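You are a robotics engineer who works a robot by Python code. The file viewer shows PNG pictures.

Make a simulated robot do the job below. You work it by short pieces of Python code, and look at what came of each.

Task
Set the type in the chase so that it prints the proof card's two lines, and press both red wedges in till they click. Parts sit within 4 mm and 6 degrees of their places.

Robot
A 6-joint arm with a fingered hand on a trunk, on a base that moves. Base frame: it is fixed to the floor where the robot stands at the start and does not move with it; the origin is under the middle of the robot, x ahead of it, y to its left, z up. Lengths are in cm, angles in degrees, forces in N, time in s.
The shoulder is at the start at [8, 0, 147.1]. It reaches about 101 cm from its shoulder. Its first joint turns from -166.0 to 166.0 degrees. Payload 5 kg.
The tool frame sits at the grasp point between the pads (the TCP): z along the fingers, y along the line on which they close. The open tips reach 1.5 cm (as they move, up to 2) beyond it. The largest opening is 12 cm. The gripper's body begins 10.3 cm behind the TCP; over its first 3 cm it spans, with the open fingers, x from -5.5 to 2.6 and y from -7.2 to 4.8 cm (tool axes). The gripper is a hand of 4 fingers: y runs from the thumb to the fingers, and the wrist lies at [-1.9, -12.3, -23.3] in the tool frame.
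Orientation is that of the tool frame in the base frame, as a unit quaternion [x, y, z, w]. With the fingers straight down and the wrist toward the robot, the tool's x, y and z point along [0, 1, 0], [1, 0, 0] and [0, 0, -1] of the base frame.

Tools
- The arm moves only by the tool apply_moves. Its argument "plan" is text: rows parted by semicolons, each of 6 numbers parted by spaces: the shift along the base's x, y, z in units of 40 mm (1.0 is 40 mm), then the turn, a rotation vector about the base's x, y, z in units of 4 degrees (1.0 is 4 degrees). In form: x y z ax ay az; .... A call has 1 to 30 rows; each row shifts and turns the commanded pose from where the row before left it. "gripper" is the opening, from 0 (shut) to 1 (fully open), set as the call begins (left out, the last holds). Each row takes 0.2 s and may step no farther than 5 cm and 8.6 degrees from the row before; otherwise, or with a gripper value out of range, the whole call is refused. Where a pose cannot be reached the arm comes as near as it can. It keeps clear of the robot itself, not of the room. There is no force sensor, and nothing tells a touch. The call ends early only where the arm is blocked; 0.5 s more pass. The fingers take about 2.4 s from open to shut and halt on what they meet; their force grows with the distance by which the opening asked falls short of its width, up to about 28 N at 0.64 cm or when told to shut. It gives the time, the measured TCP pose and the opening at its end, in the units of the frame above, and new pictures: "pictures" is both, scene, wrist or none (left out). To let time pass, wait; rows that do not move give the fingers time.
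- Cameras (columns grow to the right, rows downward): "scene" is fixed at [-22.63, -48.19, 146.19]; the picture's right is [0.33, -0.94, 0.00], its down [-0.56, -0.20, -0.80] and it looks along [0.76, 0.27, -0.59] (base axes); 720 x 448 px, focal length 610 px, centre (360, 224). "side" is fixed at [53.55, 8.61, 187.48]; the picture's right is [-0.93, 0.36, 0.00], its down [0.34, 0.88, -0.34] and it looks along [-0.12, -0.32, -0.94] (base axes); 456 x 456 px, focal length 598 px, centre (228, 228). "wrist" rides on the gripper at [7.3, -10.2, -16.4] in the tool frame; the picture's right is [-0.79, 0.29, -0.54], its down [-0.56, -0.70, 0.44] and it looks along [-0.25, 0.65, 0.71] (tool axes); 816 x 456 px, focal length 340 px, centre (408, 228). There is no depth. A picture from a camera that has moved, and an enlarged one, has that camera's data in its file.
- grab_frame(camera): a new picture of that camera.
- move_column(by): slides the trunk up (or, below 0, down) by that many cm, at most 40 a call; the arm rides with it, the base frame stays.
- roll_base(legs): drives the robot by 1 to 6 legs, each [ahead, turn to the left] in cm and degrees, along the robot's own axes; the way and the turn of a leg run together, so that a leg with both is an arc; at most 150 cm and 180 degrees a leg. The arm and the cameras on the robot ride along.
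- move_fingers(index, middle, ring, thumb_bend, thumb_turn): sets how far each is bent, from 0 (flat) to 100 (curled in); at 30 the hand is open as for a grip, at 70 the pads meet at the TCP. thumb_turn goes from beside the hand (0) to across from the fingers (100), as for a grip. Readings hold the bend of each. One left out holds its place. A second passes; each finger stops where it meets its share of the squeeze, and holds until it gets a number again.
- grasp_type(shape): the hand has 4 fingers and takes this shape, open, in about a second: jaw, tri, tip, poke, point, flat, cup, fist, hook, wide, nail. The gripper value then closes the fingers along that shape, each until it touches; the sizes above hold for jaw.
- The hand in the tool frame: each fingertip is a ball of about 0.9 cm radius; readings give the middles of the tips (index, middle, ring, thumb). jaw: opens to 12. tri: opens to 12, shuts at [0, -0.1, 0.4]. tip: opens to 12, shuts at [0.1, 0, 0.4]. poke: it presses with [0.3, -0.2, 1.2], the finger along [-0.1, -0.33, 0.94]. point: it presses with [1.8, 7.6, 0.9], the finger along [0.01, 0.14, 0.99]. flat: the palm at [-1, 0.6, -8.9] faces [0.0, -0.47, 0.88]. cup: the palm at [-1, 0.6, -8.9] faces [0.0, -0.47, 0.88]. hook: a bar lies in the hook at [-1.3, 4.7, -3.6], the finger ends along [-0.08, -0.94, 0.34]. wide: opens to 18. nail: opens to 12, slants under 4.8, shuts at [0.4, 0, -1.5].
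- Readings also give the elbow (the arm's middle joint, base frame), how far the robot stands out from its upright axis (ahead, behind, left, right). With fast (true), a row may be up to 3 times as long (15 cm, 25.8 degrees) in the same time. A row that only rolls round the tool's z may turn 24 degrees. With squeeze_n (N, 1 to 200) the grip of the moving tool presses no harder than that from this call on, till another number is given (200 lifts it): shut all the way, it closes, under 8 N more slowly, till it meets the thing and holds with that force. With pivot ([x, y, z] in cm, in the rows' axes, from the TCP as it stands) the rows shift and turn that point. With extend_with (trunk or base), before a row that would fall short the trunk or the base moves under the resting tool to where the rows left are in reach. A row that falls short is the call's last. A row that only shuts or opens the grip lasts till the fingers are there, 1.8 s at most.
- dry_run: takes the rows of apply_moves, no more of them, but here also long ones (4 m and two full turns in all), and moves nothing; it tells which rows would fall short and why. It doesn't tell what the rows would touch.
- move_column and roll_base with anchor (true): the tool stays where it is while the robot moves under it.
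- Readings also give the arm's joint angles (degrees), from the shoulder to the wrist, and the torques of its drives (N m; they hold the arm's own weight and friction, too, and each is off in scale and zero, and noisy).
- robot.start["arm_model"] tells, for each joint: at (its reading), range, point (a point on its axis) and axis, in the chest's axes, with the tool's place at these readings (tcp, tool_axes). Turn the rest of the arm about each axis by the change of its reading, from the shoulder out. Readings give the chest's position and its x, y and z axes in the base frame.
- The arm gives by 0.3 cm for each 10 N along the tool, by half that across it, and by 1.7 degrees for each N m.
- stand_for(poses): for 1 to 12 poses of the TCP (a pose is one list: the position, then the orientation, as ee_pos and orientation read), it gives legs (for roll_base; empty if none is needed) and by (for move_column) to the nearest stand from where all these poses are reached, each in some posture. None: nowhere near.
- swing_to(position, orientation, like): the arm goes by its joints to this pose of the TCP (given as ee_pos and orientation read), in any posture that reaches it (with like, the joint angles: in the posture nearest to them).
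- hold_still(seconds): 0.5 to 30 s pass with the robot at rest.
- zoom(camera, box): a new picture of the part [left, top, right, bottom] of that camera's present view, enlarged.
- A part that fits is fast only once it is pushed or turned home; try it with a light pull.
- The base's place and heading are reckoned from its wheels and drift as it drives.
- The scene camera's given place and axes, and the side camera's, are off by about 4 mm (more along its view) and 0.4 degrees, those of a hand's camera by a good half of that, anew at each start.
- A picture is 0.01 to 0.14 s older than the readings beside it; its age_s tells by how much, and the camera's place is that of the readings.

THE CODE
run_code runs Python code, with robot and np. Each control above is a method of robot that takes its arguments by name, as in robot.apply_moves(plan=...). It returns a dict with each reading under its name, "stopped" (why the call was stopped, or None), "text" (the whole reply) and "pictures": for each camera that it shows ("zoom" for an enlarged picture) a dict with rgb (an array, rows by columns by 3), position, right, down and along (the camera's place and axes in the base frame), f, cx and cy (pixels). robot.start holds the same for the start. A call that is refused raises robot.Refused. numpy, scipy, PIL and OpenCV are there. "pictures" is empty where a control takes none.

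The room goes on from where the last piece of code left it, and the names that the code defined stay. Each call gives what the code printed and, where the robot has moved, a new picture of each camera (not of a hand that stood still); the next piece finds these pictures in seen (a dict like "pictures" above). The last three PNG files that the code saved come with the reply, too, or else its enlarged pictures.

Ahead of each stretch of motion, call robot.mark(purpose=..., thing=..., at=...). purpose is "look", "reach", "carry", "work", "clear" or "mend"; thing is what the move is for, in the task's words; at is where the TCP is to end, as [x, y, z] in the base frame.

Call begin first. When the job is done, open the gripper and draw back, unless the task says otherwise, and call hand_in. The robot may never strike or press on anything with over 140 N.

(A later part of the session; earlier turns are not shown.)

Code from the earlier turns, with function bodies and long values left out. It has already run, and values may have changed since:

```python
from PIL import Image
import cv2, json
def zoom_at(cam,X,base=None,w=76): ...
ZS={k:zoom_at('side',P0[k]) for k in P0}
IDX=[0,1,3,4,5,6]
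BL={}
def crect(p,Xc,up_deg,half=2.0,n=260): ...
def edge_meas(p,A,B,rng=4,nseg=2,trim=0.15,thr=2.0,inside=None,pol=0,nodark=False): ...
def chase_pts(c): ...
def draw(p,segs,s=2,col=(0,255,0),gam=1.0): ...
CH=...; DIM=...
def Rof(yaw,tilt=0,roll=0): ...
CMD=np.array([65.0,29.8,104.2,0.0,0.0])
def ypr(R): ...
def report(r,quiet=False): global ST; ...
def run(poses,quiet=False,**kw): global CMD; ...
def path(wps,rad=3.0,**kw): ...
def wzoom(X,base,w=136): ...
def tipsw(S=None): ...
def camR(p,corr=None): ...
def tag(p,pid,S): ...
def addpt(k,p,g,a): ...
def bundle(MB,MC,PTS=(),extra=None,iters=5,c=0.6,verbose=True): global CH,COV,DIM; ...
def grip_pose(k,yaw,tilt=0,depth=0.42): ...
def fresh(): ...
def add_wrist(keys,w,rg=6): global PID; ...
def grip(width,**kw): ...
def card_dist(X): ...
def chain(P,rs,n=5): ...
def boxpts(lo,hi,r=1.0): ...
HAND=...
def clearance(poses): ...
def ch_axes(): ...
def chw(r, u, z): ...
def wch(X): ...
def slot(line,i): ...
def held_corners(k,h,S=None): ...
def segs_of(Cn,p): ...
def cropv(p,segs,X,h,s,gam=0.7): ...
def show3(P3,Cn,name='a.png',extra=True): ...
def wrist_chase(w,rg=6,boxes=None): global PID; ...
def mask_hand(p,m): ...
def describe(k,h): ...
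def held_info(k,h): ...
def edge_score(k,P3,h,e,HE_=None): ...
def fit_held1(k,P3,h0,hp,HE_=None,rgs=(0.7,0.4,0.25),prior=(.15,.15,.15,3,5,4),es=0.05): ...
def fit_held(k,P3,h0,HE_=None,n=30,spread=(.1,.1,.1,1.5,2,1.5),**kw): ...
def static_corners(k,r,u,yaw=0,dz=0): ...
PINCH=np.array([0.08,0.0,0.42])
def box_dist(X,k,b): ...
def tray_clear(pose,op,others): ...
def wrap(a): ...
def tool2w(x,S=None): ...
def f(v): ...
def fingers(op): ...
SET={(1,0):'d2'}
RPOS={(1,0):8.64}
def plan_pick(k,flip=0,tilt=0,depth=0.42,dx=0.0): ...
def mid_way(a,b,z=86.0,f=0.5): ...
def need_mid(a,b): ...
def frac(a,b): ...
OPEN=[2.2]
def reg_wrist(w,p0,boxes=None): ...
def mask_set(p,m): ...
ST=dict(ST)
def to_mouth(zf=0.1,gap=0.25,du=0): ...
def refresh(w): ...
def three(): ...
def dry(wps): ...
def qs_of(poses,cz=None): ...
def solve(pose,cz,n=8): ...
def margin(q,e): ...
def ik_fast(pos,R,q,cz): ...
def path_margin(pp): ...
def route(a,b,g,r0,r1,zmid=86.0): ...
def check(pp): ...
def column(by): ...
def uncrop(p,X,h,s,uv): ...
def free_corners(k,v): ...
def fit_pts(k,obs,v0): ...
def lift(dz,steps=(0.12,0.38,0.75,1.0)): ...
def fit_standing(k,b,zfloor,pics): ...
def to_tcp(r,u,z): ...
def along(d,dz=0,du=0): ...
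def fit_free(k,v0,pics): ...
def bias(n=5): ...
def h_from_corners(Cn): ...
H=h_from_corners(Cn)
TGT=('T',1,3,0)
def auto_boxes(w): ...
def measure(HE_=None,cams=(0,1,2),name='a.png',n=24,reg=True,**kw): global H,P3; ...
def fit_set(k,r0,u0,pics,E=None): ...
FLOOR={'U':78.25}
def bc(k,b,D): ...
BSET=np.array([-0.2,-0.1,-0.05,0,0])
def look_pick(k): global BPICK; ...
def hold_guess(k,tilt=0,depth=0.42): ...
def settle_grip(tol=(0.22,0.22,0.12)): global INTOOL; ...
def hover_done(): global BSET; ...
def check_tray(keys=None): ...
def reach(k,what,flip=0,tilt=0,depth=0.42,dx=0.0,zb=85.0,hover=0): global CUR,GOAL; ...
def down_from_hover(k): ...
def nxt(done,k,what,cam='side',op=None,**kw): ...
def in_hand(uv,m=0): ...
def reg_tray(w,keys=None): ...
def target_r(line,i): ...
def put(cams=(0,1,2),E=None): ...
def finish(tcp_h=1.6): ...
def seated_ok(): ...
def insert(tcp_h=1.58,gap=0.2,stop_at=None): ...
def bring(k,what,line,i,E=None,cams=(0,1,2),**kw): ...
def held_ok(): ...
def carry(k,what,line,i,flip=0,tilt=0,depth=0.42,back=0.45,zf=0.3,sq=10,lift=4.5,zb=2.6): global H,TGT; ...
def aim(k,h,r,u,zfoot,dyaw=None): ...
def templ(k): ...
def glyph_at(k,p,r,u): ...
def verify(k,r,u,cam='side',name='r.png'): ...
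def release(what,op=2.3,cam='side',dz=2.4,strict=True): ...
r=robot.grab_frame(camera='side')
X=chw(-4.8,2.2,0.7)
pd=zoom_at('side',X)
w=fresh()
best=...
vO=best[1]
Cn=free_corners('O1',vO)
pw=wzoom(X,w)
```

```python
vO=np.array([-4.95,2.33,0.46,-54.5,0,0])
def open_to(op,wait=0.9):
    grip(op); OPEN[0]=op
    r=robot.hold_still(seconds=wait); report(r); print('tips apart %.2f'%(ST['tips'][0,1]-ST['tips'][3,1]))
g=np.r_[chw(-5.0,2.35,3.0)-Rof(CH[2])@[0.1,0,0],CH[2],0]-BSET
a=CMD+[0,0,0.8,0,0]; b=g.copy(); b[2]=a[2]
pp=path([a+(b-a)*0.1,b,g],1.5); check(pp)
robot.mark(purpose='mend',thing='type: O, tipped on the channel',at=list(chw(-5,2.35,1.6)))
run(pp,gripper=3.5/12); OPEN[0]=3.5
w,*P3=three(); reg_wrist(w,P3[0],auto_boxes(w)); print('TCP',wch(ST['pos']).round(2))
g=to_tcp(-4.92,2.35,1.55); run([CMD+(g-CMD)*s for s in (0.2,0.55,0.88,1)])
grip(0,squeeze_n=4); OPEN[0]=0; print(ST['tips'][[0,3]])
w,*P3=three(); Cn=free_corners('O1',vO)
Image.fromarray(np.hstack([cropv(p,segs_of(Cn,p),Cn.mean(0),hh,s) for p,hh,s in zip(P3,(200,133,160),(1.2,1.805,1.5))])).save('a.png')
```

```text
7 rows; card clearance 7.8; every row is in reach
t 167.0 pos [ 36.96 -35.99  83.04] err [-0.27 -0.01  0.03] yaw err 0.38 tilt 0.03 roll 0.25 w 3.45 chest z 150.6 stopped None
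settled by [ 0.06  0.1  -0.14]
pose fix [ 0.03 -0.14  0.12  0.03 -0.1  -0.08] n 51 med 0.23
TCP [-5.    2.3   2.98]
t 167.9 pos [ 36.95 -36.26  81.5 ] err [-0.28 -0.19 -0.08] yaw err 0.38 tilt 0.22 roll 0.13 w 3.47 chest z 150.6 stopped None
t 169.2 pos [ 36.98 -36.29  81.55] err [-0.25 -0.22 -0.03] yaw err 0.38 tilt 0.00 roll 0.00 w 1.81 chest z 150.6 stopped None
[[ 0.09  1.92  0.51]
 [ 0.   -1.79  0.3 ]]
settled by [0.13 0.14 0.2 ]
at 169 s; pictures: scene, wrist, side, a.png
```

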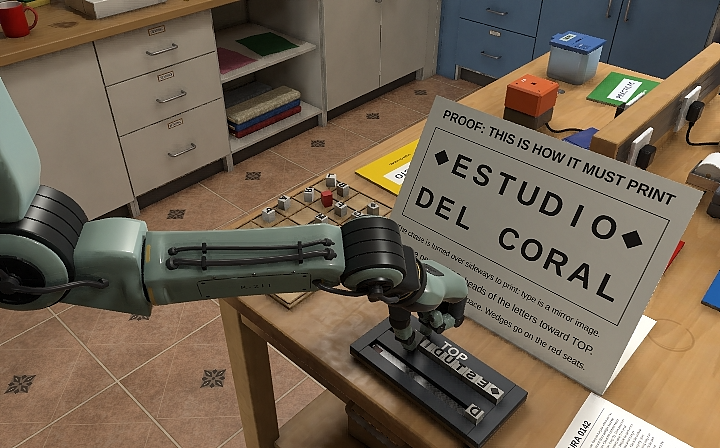

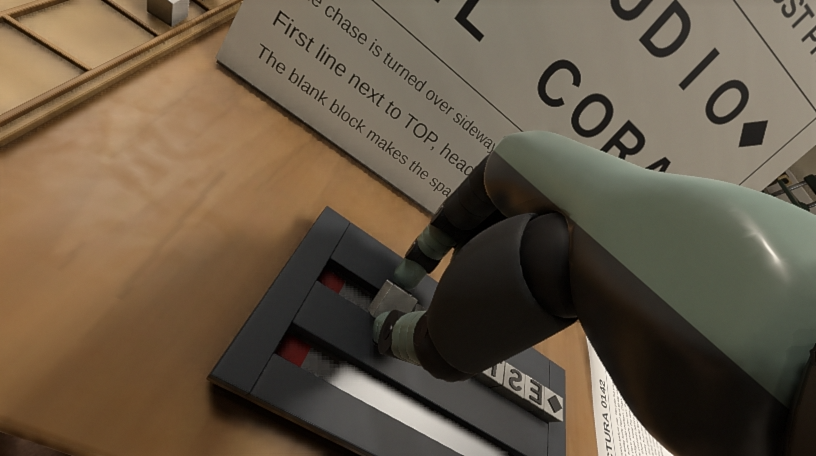

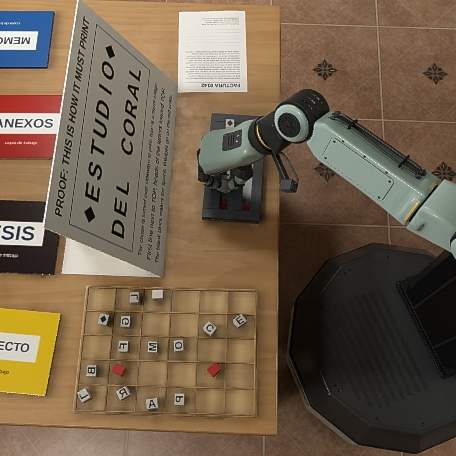

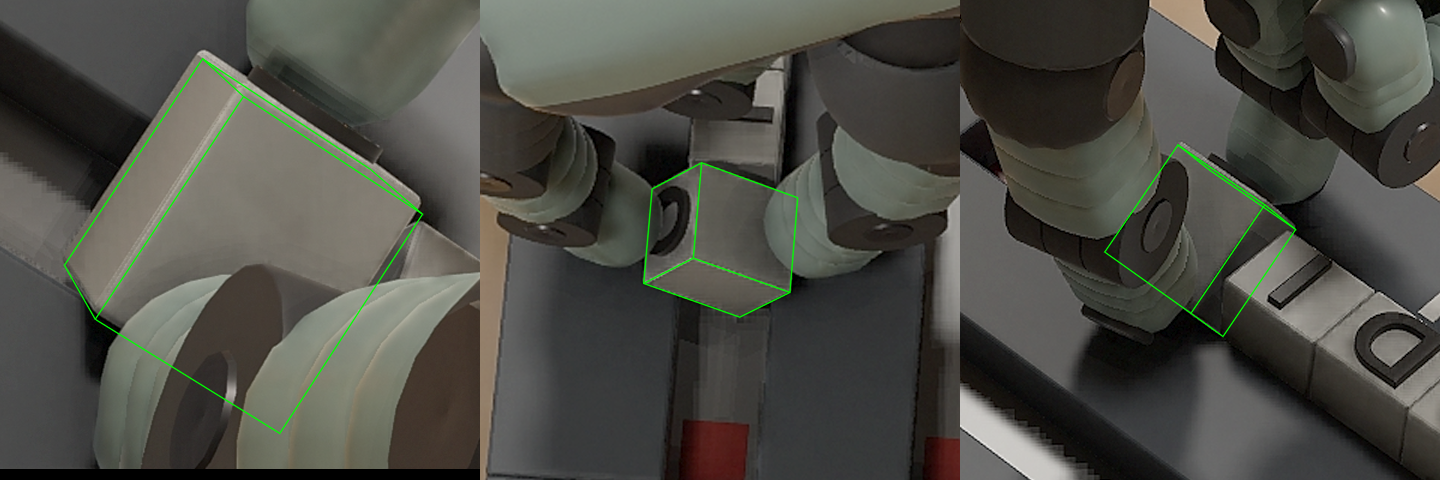

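```python
run([along(-d,0.04) for d in (0.15,0.55,1.2,1.9,2.45,2.7)])
open_to(3.4)
lift(2.3)
w,*P3=three()
v=vO.copy(); v[0]-=2.55; X=free_corners('O1',v).mean(0); P3[0]=wzoom(X,w)
cand=[]
for dr in (-0.15,0,0.15):
    v1=fit_free('O1',v+[dr,0,0,0,0,0],P3[1:]); Cn=free_corners('O1',v1)
    cand.append((sum(len([e for e in edge_meas(p,Cn[i],Cn[j],1.5,3,0.12) if e[3]>5]) for p in P3[1:] for i,j in [(0,1),(1,2),(2,3),(3,0),(2,6),(3,7),(6,7),(5,6),(1,5)]),v1))
vO=max(cand,key=lambda c:c[0])[1]; Cn=free_corners('O1',vO); print(vO.round(2),wch(Cn).round(2))
Image.fromarray(np.hstack([cropv(p,segs_of(Cn,p),X,hh,s) for p,hh,s in zip(P3,(200,133,160),(1.2,1.805,1.5))])).save('a.png')
```

```text
t 170.9 pos [ 38.15 -33.9   81.89] err [-0.25 -0.26  0.27] yaw err 0.38 tilt -0.16 roll -0.04 w 1.63 chest z 150.6 stopped None
t 172.4 pos [ 38.11 -33.61  81.54] err [-0.29  0.03 -0.08] yaw err 0.38 tilt -0.04 roll 0.16 w 3.78 chest z 150.6 stopped None
t 173.3 pos [ 38.14 -33.63  81.55] err [-0.26  0.01 -0.07] yaw err 0.38 tilt -0.04 roll 0.16 w 3.38 chest z 150.6 stopped None
tips apart 5.25
t 174.5 pos [ 38.02 -33.6   83.79] err [-0.38  0.04 -0.13] yaw err 0.38 tilt -0.04 roll 0.16 w 3.42 chest z 150.6 stopped None
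settled by [ 0.23 -0.1   0.22]
[ -7.39   2.34   0.5  -57.06  -0.86   0.84] [[-6.49  3.68  0.42]
 [-8.35  3.64  0.41]
 [-8.34  2.78  1.73]
 [-6.48  2.82  1.74]
 [-6.44  1.89 -0.73]
 [-8.31  1.86 -0.74]
 [-8.3   1.    0.58]
 [-6.44  1.04  0.59]]
at 175 s; pictures: scene, wrist, side, a.png
```

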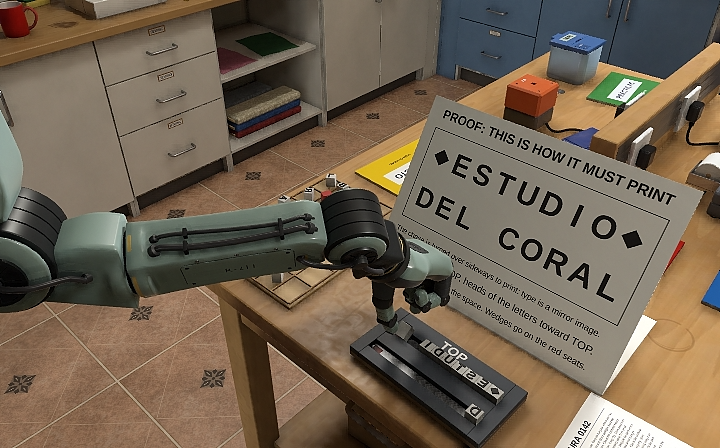

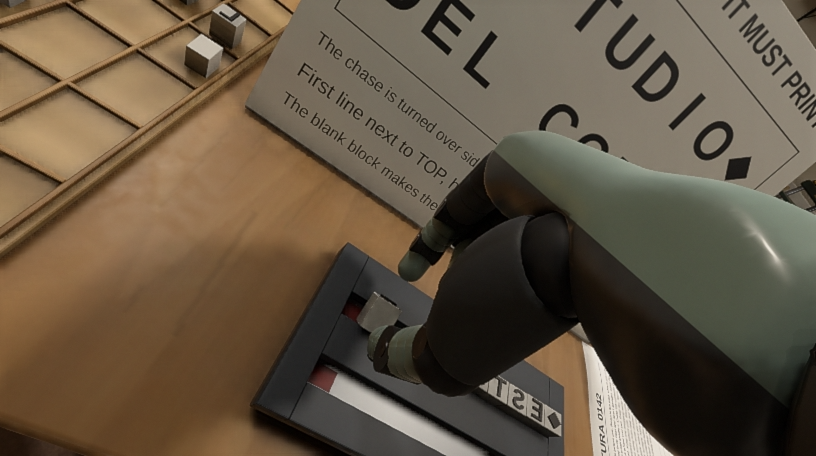

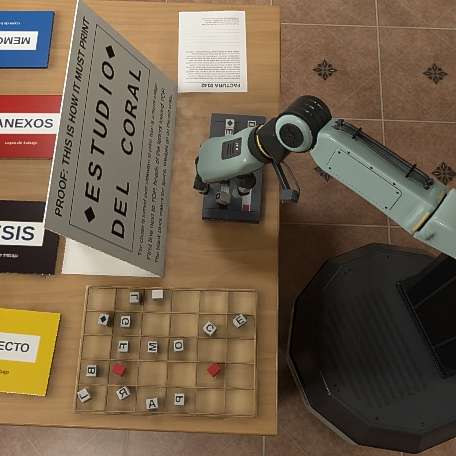

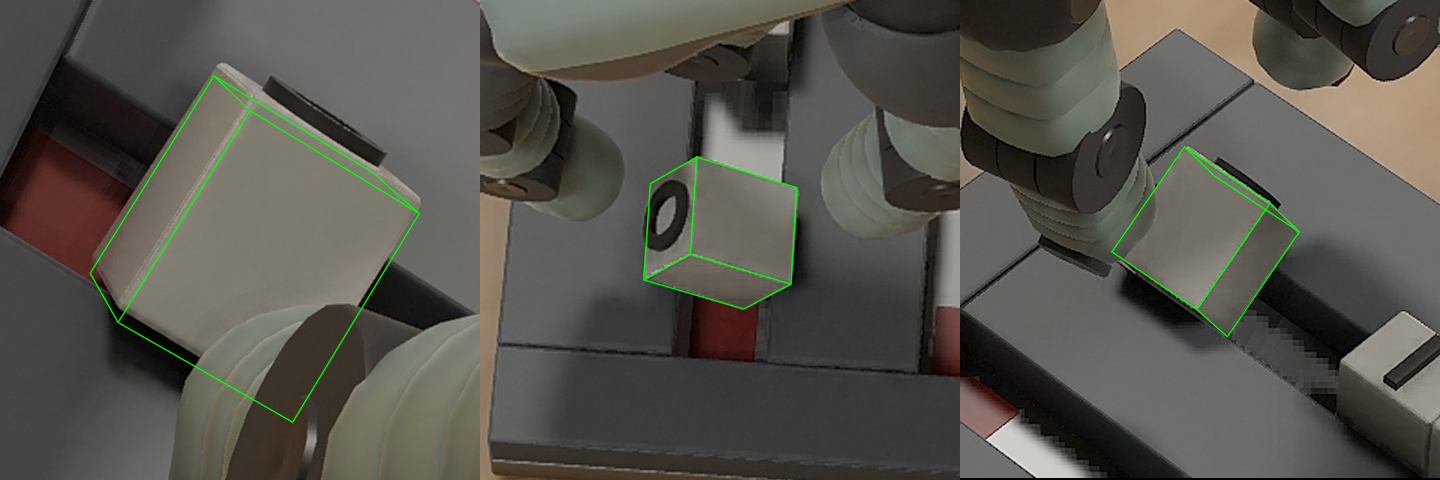

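```python
gp=np.array([vO[0]-0.02,2.67,1.12]); TL=14
g=np.r_[chw(*gp)-Rof(CH[2]+90,TL)@PINCH,CH[2]+90,TL]; GOAL=g.copy(); g=g-BSET
for yw in (90,70,50):
    s_=np.r_[chw(-7.2,0,2.1),CH[2]+yw,TL-57]; q,e=solve(s_,150.6); print(yw,q[IDX].round(0),margin(q,e))
b=g.copy(); b[2]=CMD[2]+0.2
pp=path([b,g],0.8); pp=np.vstack([pp[:-1],pp[-2]+(pp[-1]-pp[-2])*0.75,pp[-1]]); print(path_margin(pp).round(0))
pp=path([b,g+[0,0,1.9,0,0]],0.3); check(np.vstack([pp,g]))
robot.mark(purpose='mend',thing='type: O, regrip by its ends',at=list(GOAL[:3]))
run(pp,gripper=2.45/12); OPEN[0]=2.45
w,*P3=three(); reg_wrist(w,P3[0],auto_boxes(w))
d=GOAL[:3]-ST['pos']; print('to go',d.round(2)); g=CMD.copy(); g[:3]+=d; x=np.array([1,1,0,0,0]); z=np.array([0,0,1,0,0])
run([CMD+(g-CMD)*(x*a+z*b) for a,b in [(1,0.12),(1,0.4),(1,0.72),(1,0.92),(1,1)]])
w,*P3=three(); reg_wrist(w,P3[0],auto_boxes(w)); Cn=free_corners('O1',vO)
print('grip point in tool',((chw(*gp)-ST['pos'])@ST['R']).round(2),ST['tips'][[0,3]])
Image.fromarray(np.hstack([cropv(p,segs_of(Cn,p),Cn.mean(0),hh,s) for p,hh,s in zip(P3,(200,133,160),(1.2,1.805,1.5))])).save('a.png')
```

```text
90 [  76.    3.   77.   53.  -91. -160.] 11.96007844910335
70 [  74.   -6.   87.   55.  -74. -147.] 21.224753775010424
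50 [  67.  -13.   94.   52.  -52. -129.] 6.268063776233863
[26. 28. 32. 35. 33. 31. 27. 23. 20. 17. 14. 13. 11.  9.  5.  3.  2.]
16 rows; card clearance 6.5; every row is in reach
t 178.0 pos [ 38.38 -33.97  83.28] err [-0.38 -0.05 -0.14] yaw err 0.28 tilt 14.11 roll 0.10 w 2.46 chest z 150.6 stopped None
settled by [0.18 0.14 0.22]
pose fix [-0.14 -0.07 -0.04 -0.05  0.06  0.02] n 40 med 0.10
to go [ 0.16 -0.18 -1.92]
t 179.1 pos [ 38.74 -34.11  81.52] err [-0.19 -0.    0.02] yaw err 0.16 tilt 14.13 roll 0.00 w 2.43 chest z 150.6 stopped None
settled by [-0.06  0.14  0.09]
pose fix [-0.04 -0.1   0.02 -0.04  0.06 -0.01] n 38 med 0.09
grip point in tool [ 0.11 -0.04  0.5 ] [[ 0.12  2.08  0.44]
 [-0.07 -2.33  0.31]]
at 179 s; pictures: scene, wrist, side, a.png
```

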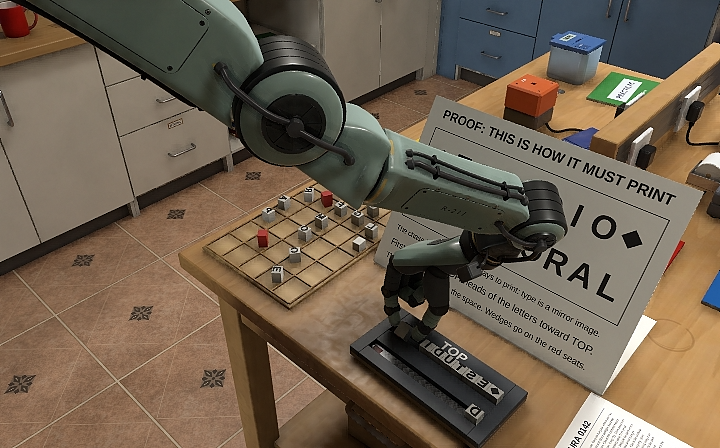

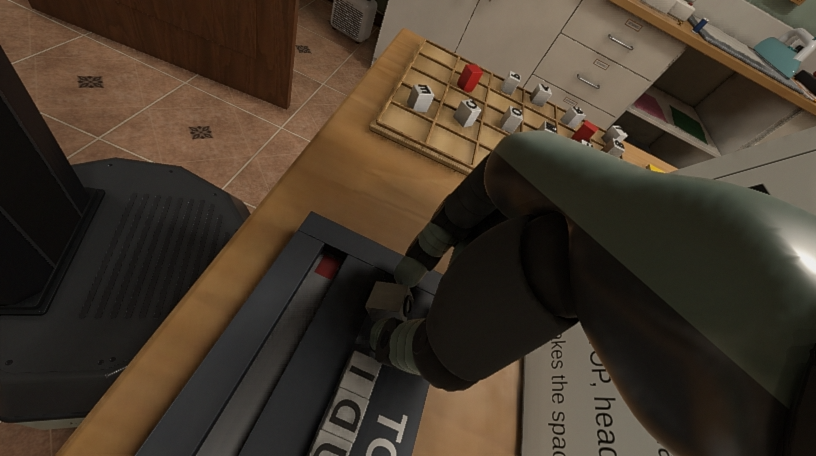

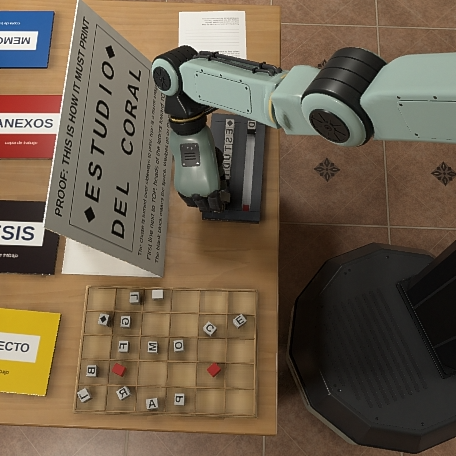

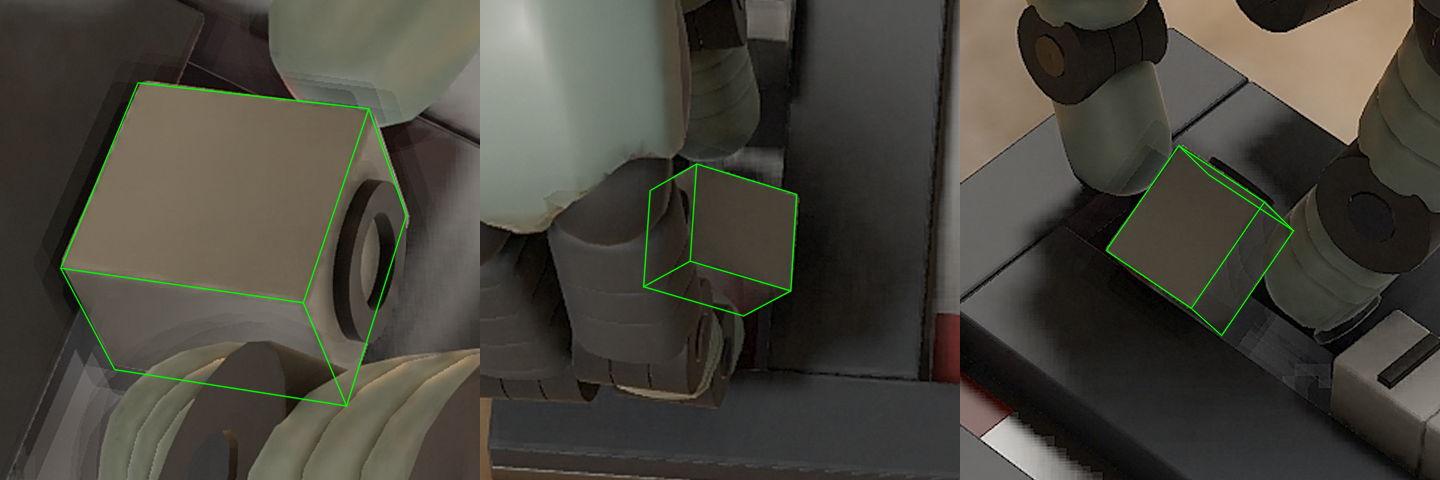

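```python
import inspect
P3=three()
print([p['rgb'].shape for p in P3])
ims=[Image.fromarray(p['rgb']).resize((int(p['rgb'].shape[1]*450/p['rgb'].shape[0]),450)) for p in P3]
W=sum(i.size[0] for i in ims); o=Image.new('RGB',(W,450)); x=0
for i in ims: o.paste(i,(x,0)); x+=i.size[0]
o.save('a.png')
s=robot.grab_frame(camera='scene')['pictures']['scene']; Image.fromarray(s['rgb']).save('s.png')
s=robot.grab_frame(camera='side')['pictures']['side']; Image.fromarray(s['rgb']).save('d.png')
print(ST['pos'],ST['tips'],vO)
```

```text
settled by [ 0.04  0.1  -0.02]
[(456, 816, 3), (456, 816, 3), (456, 456, 3), (448, 720, 3)]
[ 38.68066945 -33.96993266  81.60835001] [[ 0.12  2.08  0.44]
 [-1.16 -0.39 -5.57]
 [-3.31 -0.79 -6.52]
 [-0.07 -2.33  0.31]] [ -7.39457517   2.33946406   0.50001672 -57.0562694   -0.85601684
   0.84018189]
at 179 s; pictures: s.png, d.png
```

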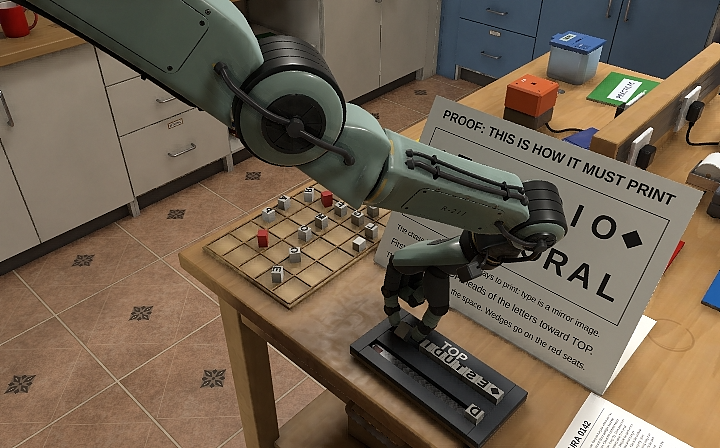

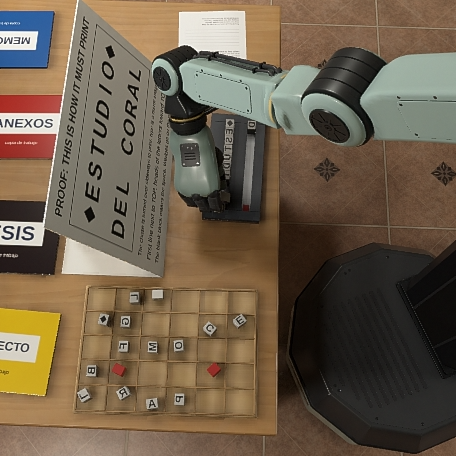

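```python
ims=[Image.fromarray(draw(p,segs_of(free_corners('O1',vO),p),1,gam=.8)) for p in P3[1:]]
W=sum(i.size[0] for i in ims); o=Image.new('RGB',(W,456)); x=0
for i in ims: o.paste(i,(x,0)); x+=i.size[0]
o.save('a.png')
```

```text
at 179 s; pictures: a.png
```

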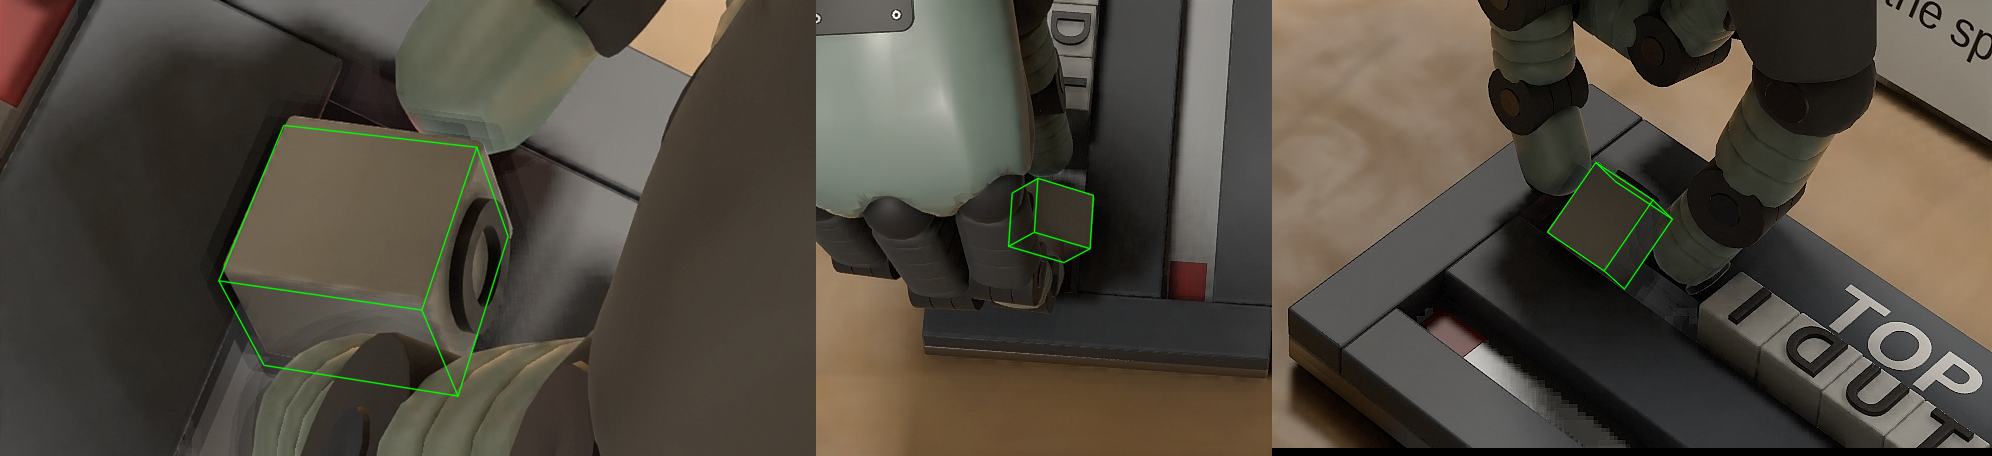

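```python
w=fresh(); 
print(reg_wrist(w,P3[1],auto_boxes(w)))
CnO=free_corners('O1',vO)
LO=(CnO-ST['pos'])@ST['R']   # corners in the tool frame
print(LO.round(2))
def goalO(L,r,u,zf,tilt):
    R=Rof(CMD[3],tilt); foot=L[4:].mean(0)
    return np.r_[chw(r,u,zf)-R@foot,CMD[3],tilt]
g=goalO(LO,-7.2,0,0.5,-43)
R=Rof(*g[3:]); print(wch(g[:3]+LO@R.T).round(2))
X=g[:3]+HAND[:,:3]@R.T; print('lowest hand point over chase top',(X[:,2]-HAND[:,3]).min()-CH[3], wch(X)[np.argmin(X[:,2]-HAND[:,3])])
g[:3]-=(ST['pos']-CMD[:3])
a=CMD+[0,0,1.8,0,0]; b=g+[0,0,1.0,0,0]
pp=path([a,b,g],1.0,wmax=7); check(pp); print(path_margin(pp).round(0))
for p in pp: print(wch(p[:3]+(ST['pos']-CMD[:3])+LO@Rof(*p[3:]).T)[:,2].min().round(2),end=' ')
```

```text
pose fix [-0.04 -0.1   0.02 -0.04  0.06 -0.01] n 38 med 0.09
None
[[-1.04 -0.97  0.93]
 [-1.01  0.9   0.95]
 [ 0.14  0.89 -0.12]
 [ 0.12 -0.97 -0.13]
 [ 0.4  -1.    2.49]
 [ 0.43  0.87  2.51]
 [ 1.58  0.86  1.44]
 [ 1.56 -1.01  1.42]]
[[-6.31  0.78  2.64]
 [-8.17  0.77  2.61]
 [-8.16 -0.8   2.6 ]
 [-6.3  -0.79  2.63]
 [-6.27  0.79  0.52]
 [-8.14  0.78  0.49]
 [-8.13 -0.79  0.48]
 [-6.26 -0.78  0.51]]
lowest hand point over chase top 0.21746039906228987 [-7.27029214  0.40880653  1.5174604 ]
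12 rows; card clearance 6.8; every row is in reach
[ 4. 11. 11. 11. 13. 14. 17. 19. 21. 17. 13. 12.]
0.15 1.02 0.96 0.93 0.93 0.96 1.04 1.14 1.28 1.41 1.12 0.48
at 179 s; pictures: scene, wrist, side, 740_zoom.png, 741_zoom.png, 742_zoom.png
```

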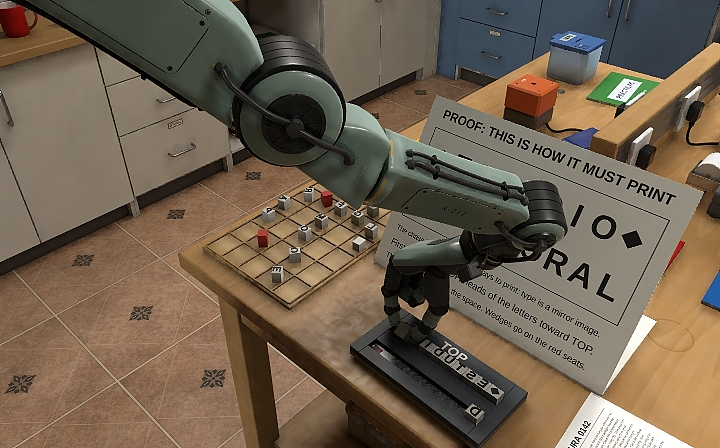

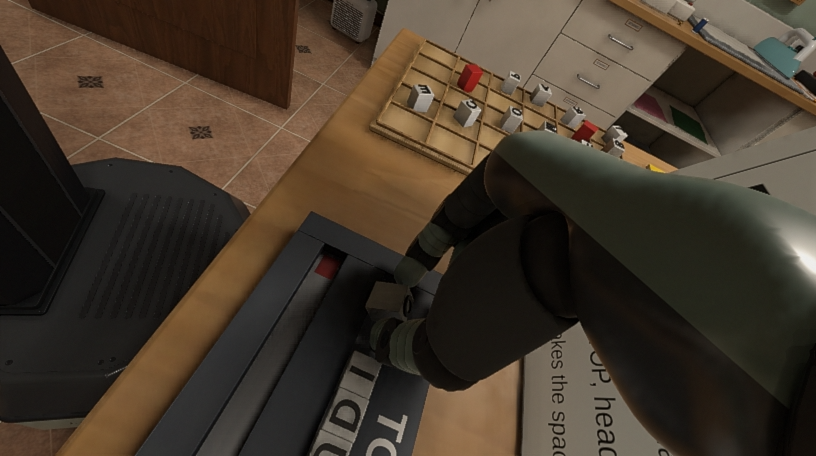

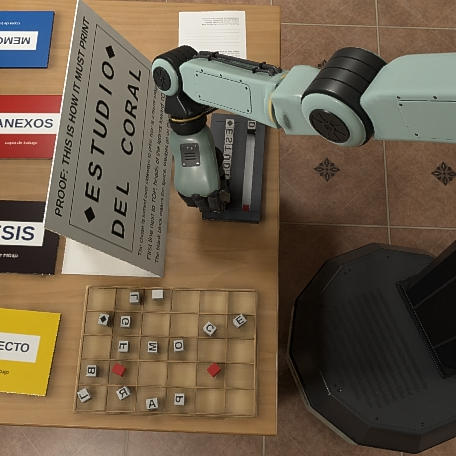

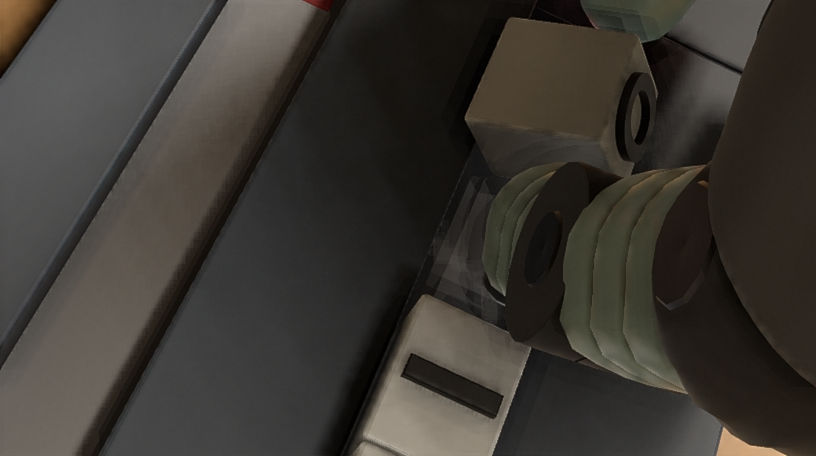

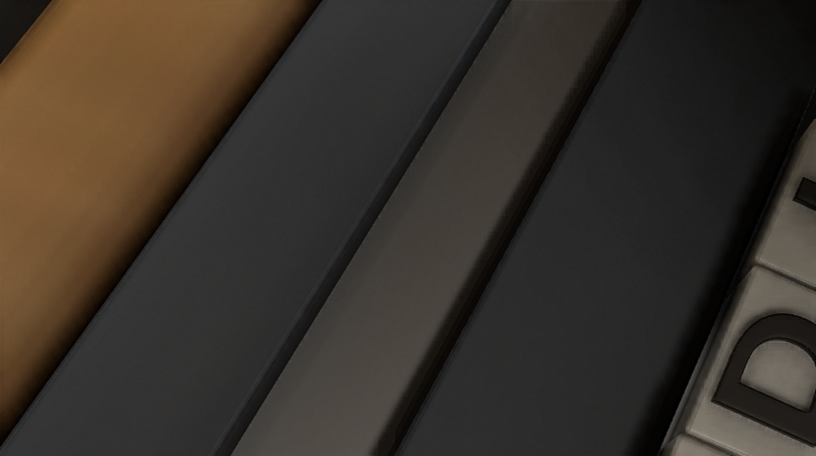

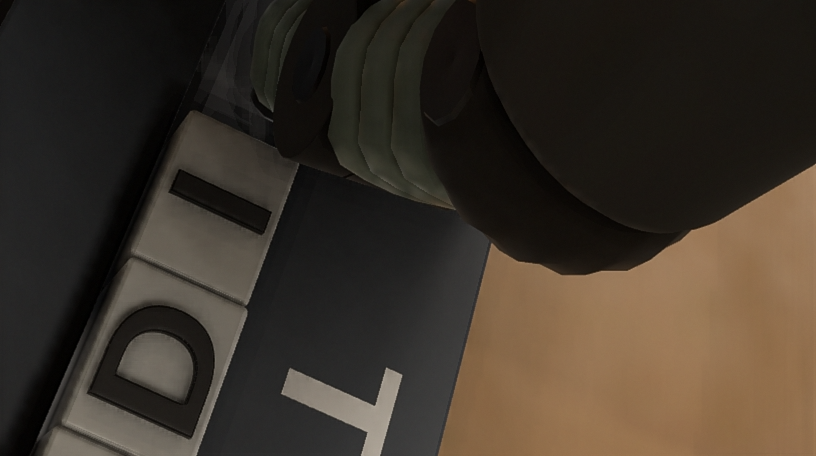

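```python
robot.mark(purpose='mend',thing='sort O',at=list(goalO(LO,-7.2,0,0.0,-43)[:3]))
grip(0,squeeze_n=10); OPEN[0]=0
d=ST['tips'][0,1]-ST['tips'][3,1]; print('tips apart',d,ST['tips'][[0,3]])
assert 2.9<d<3.7
a=CMD+[0,0,2.0,0,0]; b=g+[0,0,1.2,0,0]
pp=path([a,b,g],0.8,wmax=7); check(pp)
run(pp)
w,*P3=three(); reg_wrist(w,P3[0],auto_boxes(w))
Cn=ST['pos']+LO@ST['R'].T; print(wch(Cn).round(2))
Image.fromarray(np.hstack([cropv(p,segs_of(Cn,p)+chase_pts(CH)[4:],Cn.mean(0),hh,s) for p,hh,s in zip(P3,(200,75,100),(1.2,3.2,2.4))])).save('a.png')
```

```text
t 179.8 pos [ 38.65 -34.27  81.54] err [-0.28 -0.16  0.04] yaw err 0.18 tilt 14.08 roll 0.22 w 1.25 chest z 150.6 stopped None
tips apart 3.53 [[ 0.16  1.63  0.5 ]
 [-0.01 -1.9   0.42]]
12 rows; card clearance 6.8; every row is in reach
t 182.7 pos [ 35.36 -32.85  82.6 ] err [-0.32 -0.09  0.06] yaw err 0.10 tilt -43.24 roll 0.22 w 1.2 chest z 150.6 stopped None
settled by [0.03 0.22 0.01]
pose fix [-0.02  0.01  0.05 -0.04  0.   -0.  ] n 48 med 0.25
[[-6.39  0.73  2.65]
 [-8.26  0.71  2.61]
 [-8.24 -0.86  2.6 ]
 [-6.38 -0.84  2.64]
 [-6.35  0.74  0.53]
 [-8.22  0.73  0.49]
 [-8.2  -0.85  0.48]
 [-6.33 -0.83  0.52]]
at 183 s; pictures: scene, wrist, side, a.png
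```

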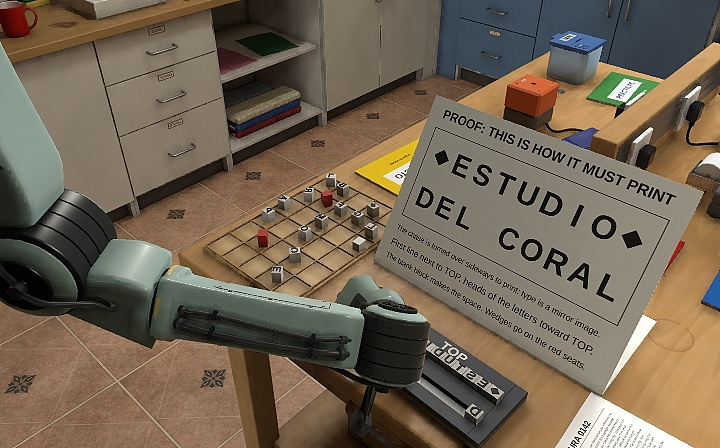

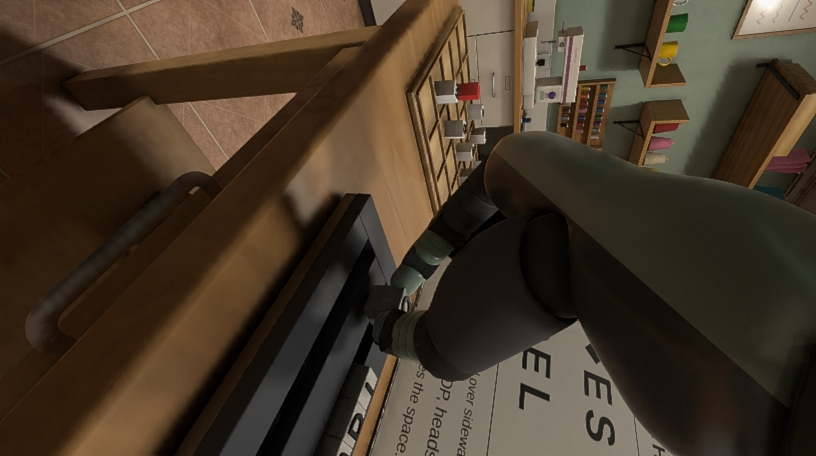

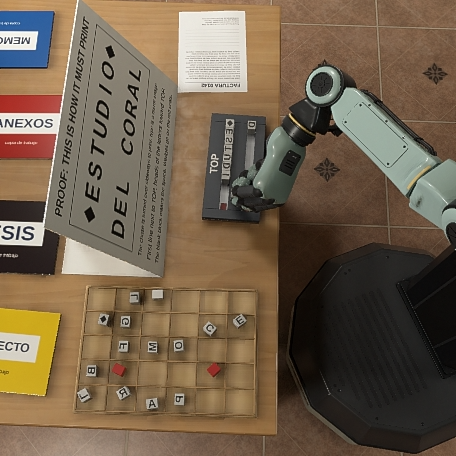

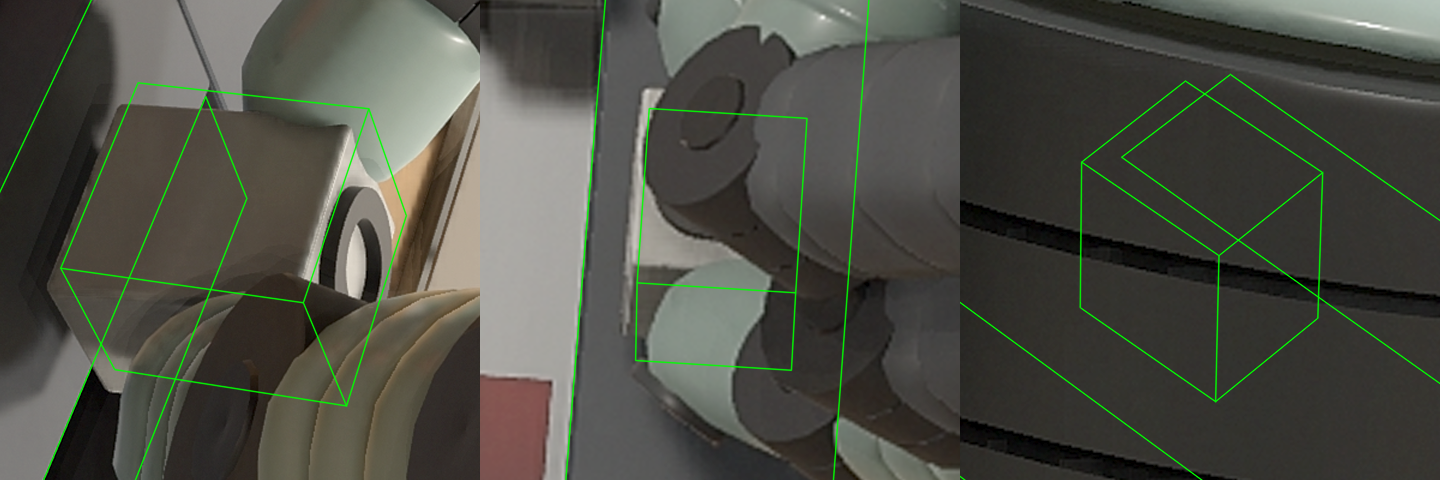

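```python
c=wch(Cn).mean(0)
best=None
for d0 in ([0.2,0.05,-0.15],[0.15,0.1,-0.1],[0.25,0.1,-0.2]):
    v0=np.r_[c+d0,0,0,0]
    v=fit_free('O1',v0,[P3[0],P3[1]]); print(v.round(2))
Cn2=free_corners('O1',v); print(wch(Cn2).round(2))
Image.fromarray(np.hstack([cropv(p,segs_of(Cn2,p),Cn2.mean(0),hh,s) for p,hh,s in zip(P3[:2],(200,75),(1.6,4.2667))])).save('a.png')
print(wch(ST['pos']+ST['R']@[7.3,-10.2,-16.4]))
```

```text
[-7.09  0.01  1.45  1.68  0.59  0.67]
[-7.16  0.05  1.46  0.88  3.53  2.41]
[-7.07 -0.    1.37 -2.61  0.85  0.41]
[[-6.12  0.84  2.38]
 [-7.99  0.82  2.41]
 [-7.98 -0.75  2.48]
 [-6.11 -0.73  2.45]
 [-6.16  0.74  0.26]
 [-8.02  0.73  0.29]
 [-8.01 -0.84  0.36]
 [-6.14 -0.83  0.33]]
[  2.88905333 -17.16412415   9.64543941]
at 183 s; pictures: a.png
```

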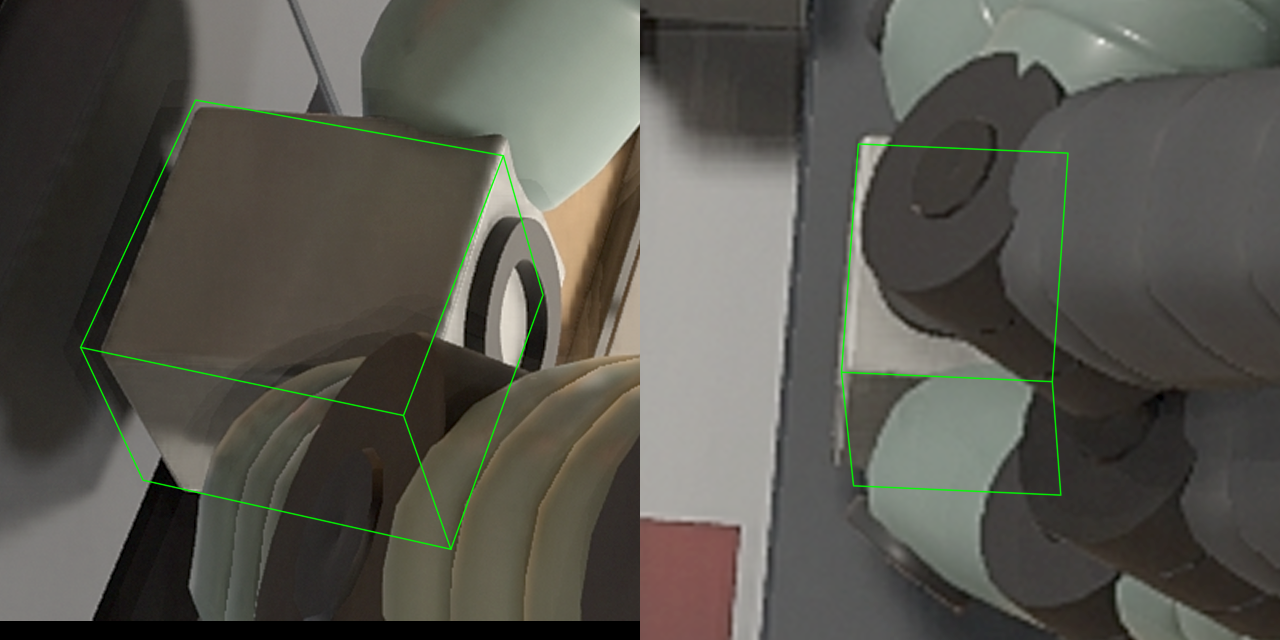

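```python
TEMPL={k:templ(k) for k in BL if k in ZS}
def templ(k): return TEMPL[k]
def release(what,op=2.3,cam='side',dz=2.4,strict=True):
    k,line,i,flip=TGT; t,b,yaw=held_info(k,H); u=slot(line,i)[1]
    assert b[2]<-0.15,'not in the channel'
    robot.mark(purpose='clear',thing=what,at=list(CMD[:3]+[0,0,dz]))
    open_to(op,0.7)
    ok,r1,im1=verify(k,(t[0]+b[0])/2,u,cam); Image.fromarray(im1).save('r.png')
    if strict and not ok: raise RuntimeError('not seated after opening')
    lift(dz)
    ok,r1,im2=verify(k,r1,u,cam); Image.fromarray(np.hstack([im1,im2])).save('r.png')
    SET[(line,i)]=k; RPOS[(line,i)]=r1
    if strict and not ok: raise RuntimeError('not seated after lifting')
run([CMD+[0,0,-0.25,0,0],CMD+[0,0,-0.43,0,0]])
open_to(2.6)
w,*P3=three(); reg_wrist(w,P3[0],auto_boxes(w))
v,Cs,res=fit_standing('O1',np.r_[chw(-7.09,0,0)[:2],CH[2]],CH[3],[P3[0],P3[1]]); print(v.round(2),wch(Cs).mean(0).round(2),res)
Image.fromarray(np.hstack([cropv(p,segs_of(Cs,p),Cs.mean(0),hh,s) for p,hh,s in zip(P3[:2],(200,75),(1.6,4.2667))])).save('a.png')
```

```text
t 183.3 pos [ 35.37 -32.81  82.31] err [-0.31 -0.05  0.2 ] yaw err 0.04 tilt -43.41 roll 0.29 w 1.21 chest z 150.61 stopped None
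t 184.8 pos [ 35.36 -32.88  82.26] err [-0.32 -0.12  0.15] yaw err 0.19 tilt -43.15 roll 0.28 w 2.74 chest z 150.6 stopped None
t 185.7 pos [ 35.36 -32.89  82.27] err [-0.32 -0.13  0.16] yaw err 0.19 tilt -43.15 roll 0.28 w 2.69 chest z 150.6 stopped None
tips apart 4.54
settled by [-0.07  0.34 -0.1 ]
pose fix [ 0.01 -0.    0.08 -0.01  0.03 -0.02] n 39 med 0.25
[ 35.91 -33.15 -23.92  80.13] [-7.1   0.04  1.15] 0.285293278793028
at 186 s; pictures: scene, wrist, side, a.png
```

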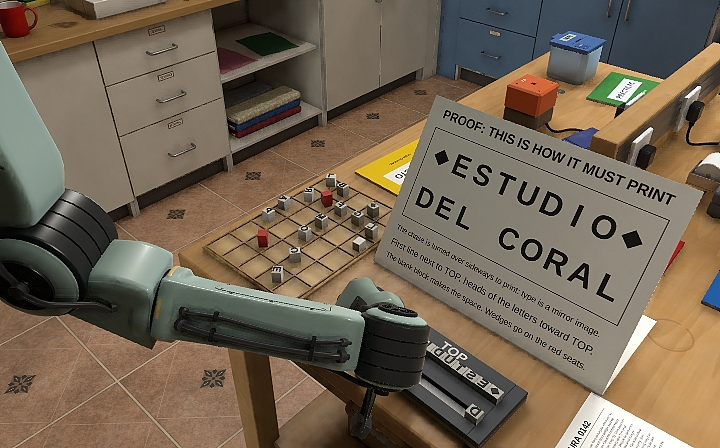

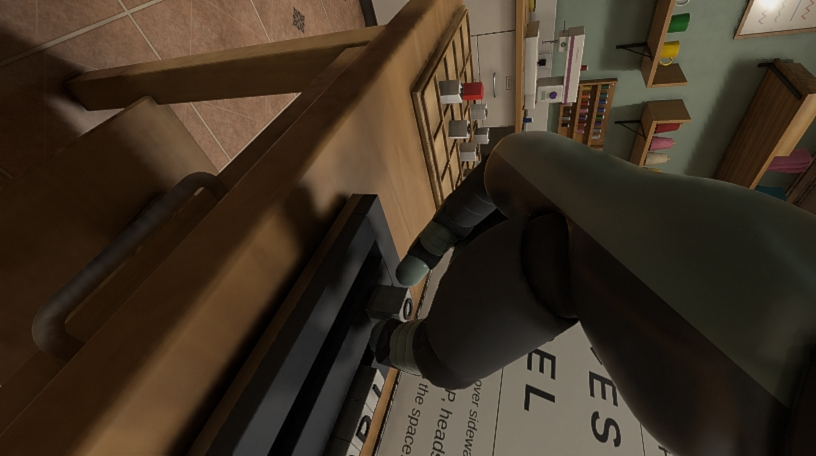

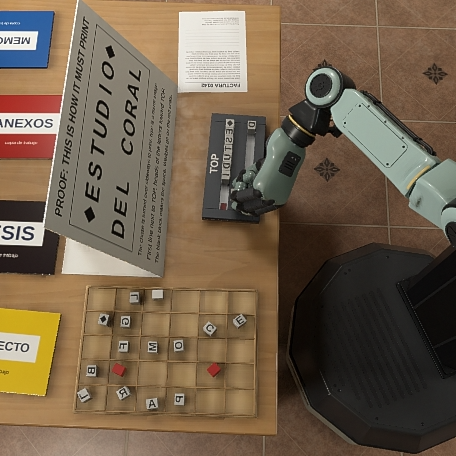

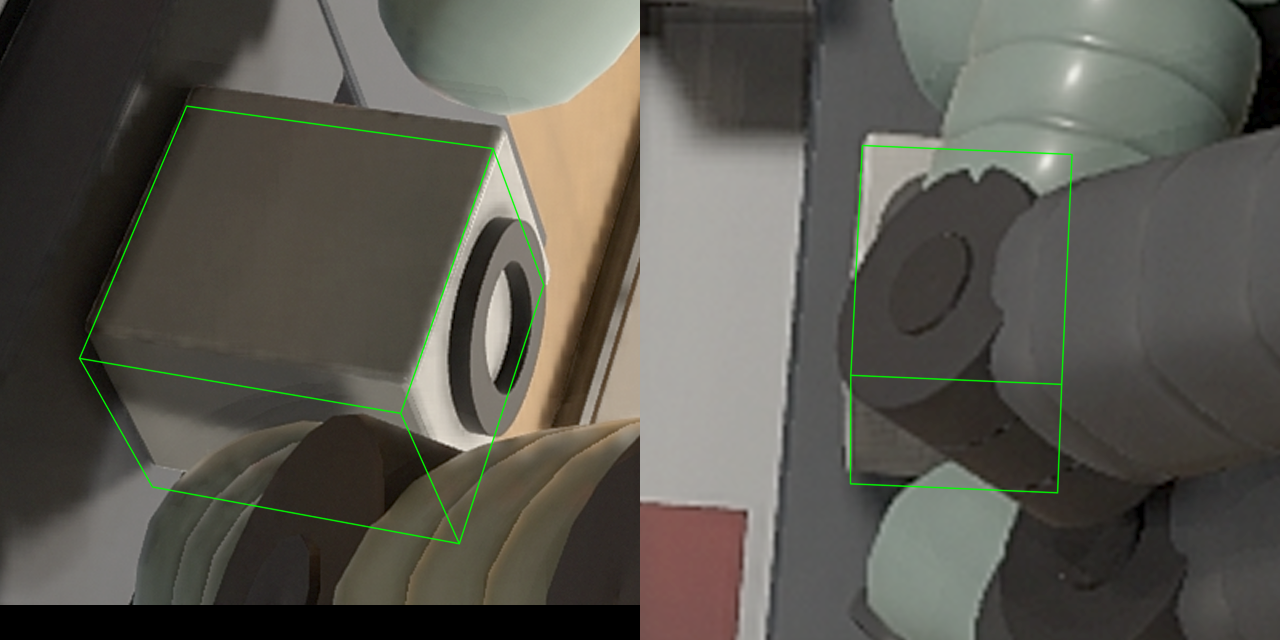

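```python
BL0_O1=BL['O1'].copy()
BL['O1']=np.r_[chw(-7.1,0.04,0)[:2],CH[2]+0.5,CH[3]+DIM[3]]; FLOOR['O1']=CH[3]
G=grip_pose('O1',CH[2]+0.5,0,0.36); print(G)
g=G-BSET; g[2]+=2.5
a=CMD+[0,0,3.2,0,0]
b=g.copy(); b[2]+=0.6
pp=path([a,b,g],1.0); check(pp); print(path_margin(pp).round(0)); print(pp[:,2].round(1))
robot.mark(purpose='mend',thing='sort O',at=list(G[:3]))
run(pp,gripper=2.6/12) if False else run(pp)
w,*P3=three(); reg_wrist(w,P3[0],auto_boxes(w))
X=chw(-7.1,0,1); PP=[wzoom(w,X) if False else P3[0],zoom_at('side',X),zoom_at('scene',X)]
v,Cs,res=fit_standing('O1',BL['O1'][:3],CH[3],PP); print(v.round(2),wch(Cs).mean(0).round(2),res)
Image.fromarray(np.hstack([cropv(p,segs_of(Cs,p),Cs.mean(0),hh,s) for p,hh,s in zip(PP,(200,75,100),(1.2,3.2,2.4))])).save('a.png')
```

```text
[ 35.87509364 -33.22698564  82.22485184 -25.04034117   0.        ]
17 rows; card clearance 10.6; every row is in reach
[13. 17. 24. 28. 26. 24. 22. 21. 21. 21. 21. 21. 21. 21. 21. 21. 21.]
[83.  85.1 85.3 85.3 85.3 85.3 85.3 85.3 85.3 85.3 85.3 85.3 85.3 85.3
 85.3 85.2 84.7]
t 189.5 pos [ 35.78 -33.14  84.65] err [-0.28 -0.07 -0.05] yaw err 0.29 tilt -0.12 roll -0.19 w 2.68 chest z 150.6 stopped None
settled by [ 0.07 -0.02  0.11]
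pose fix [ 0.04  0.03  0.   -0.01 -0.01 -0.  ] n 43 med 0.11
[ 35.89 -33.24 -26.49  80.1 ] [-7.01  0.06  1.11] 0.2409072650990692
at 190 s; pictures: scene, wrist, side, a.png
```

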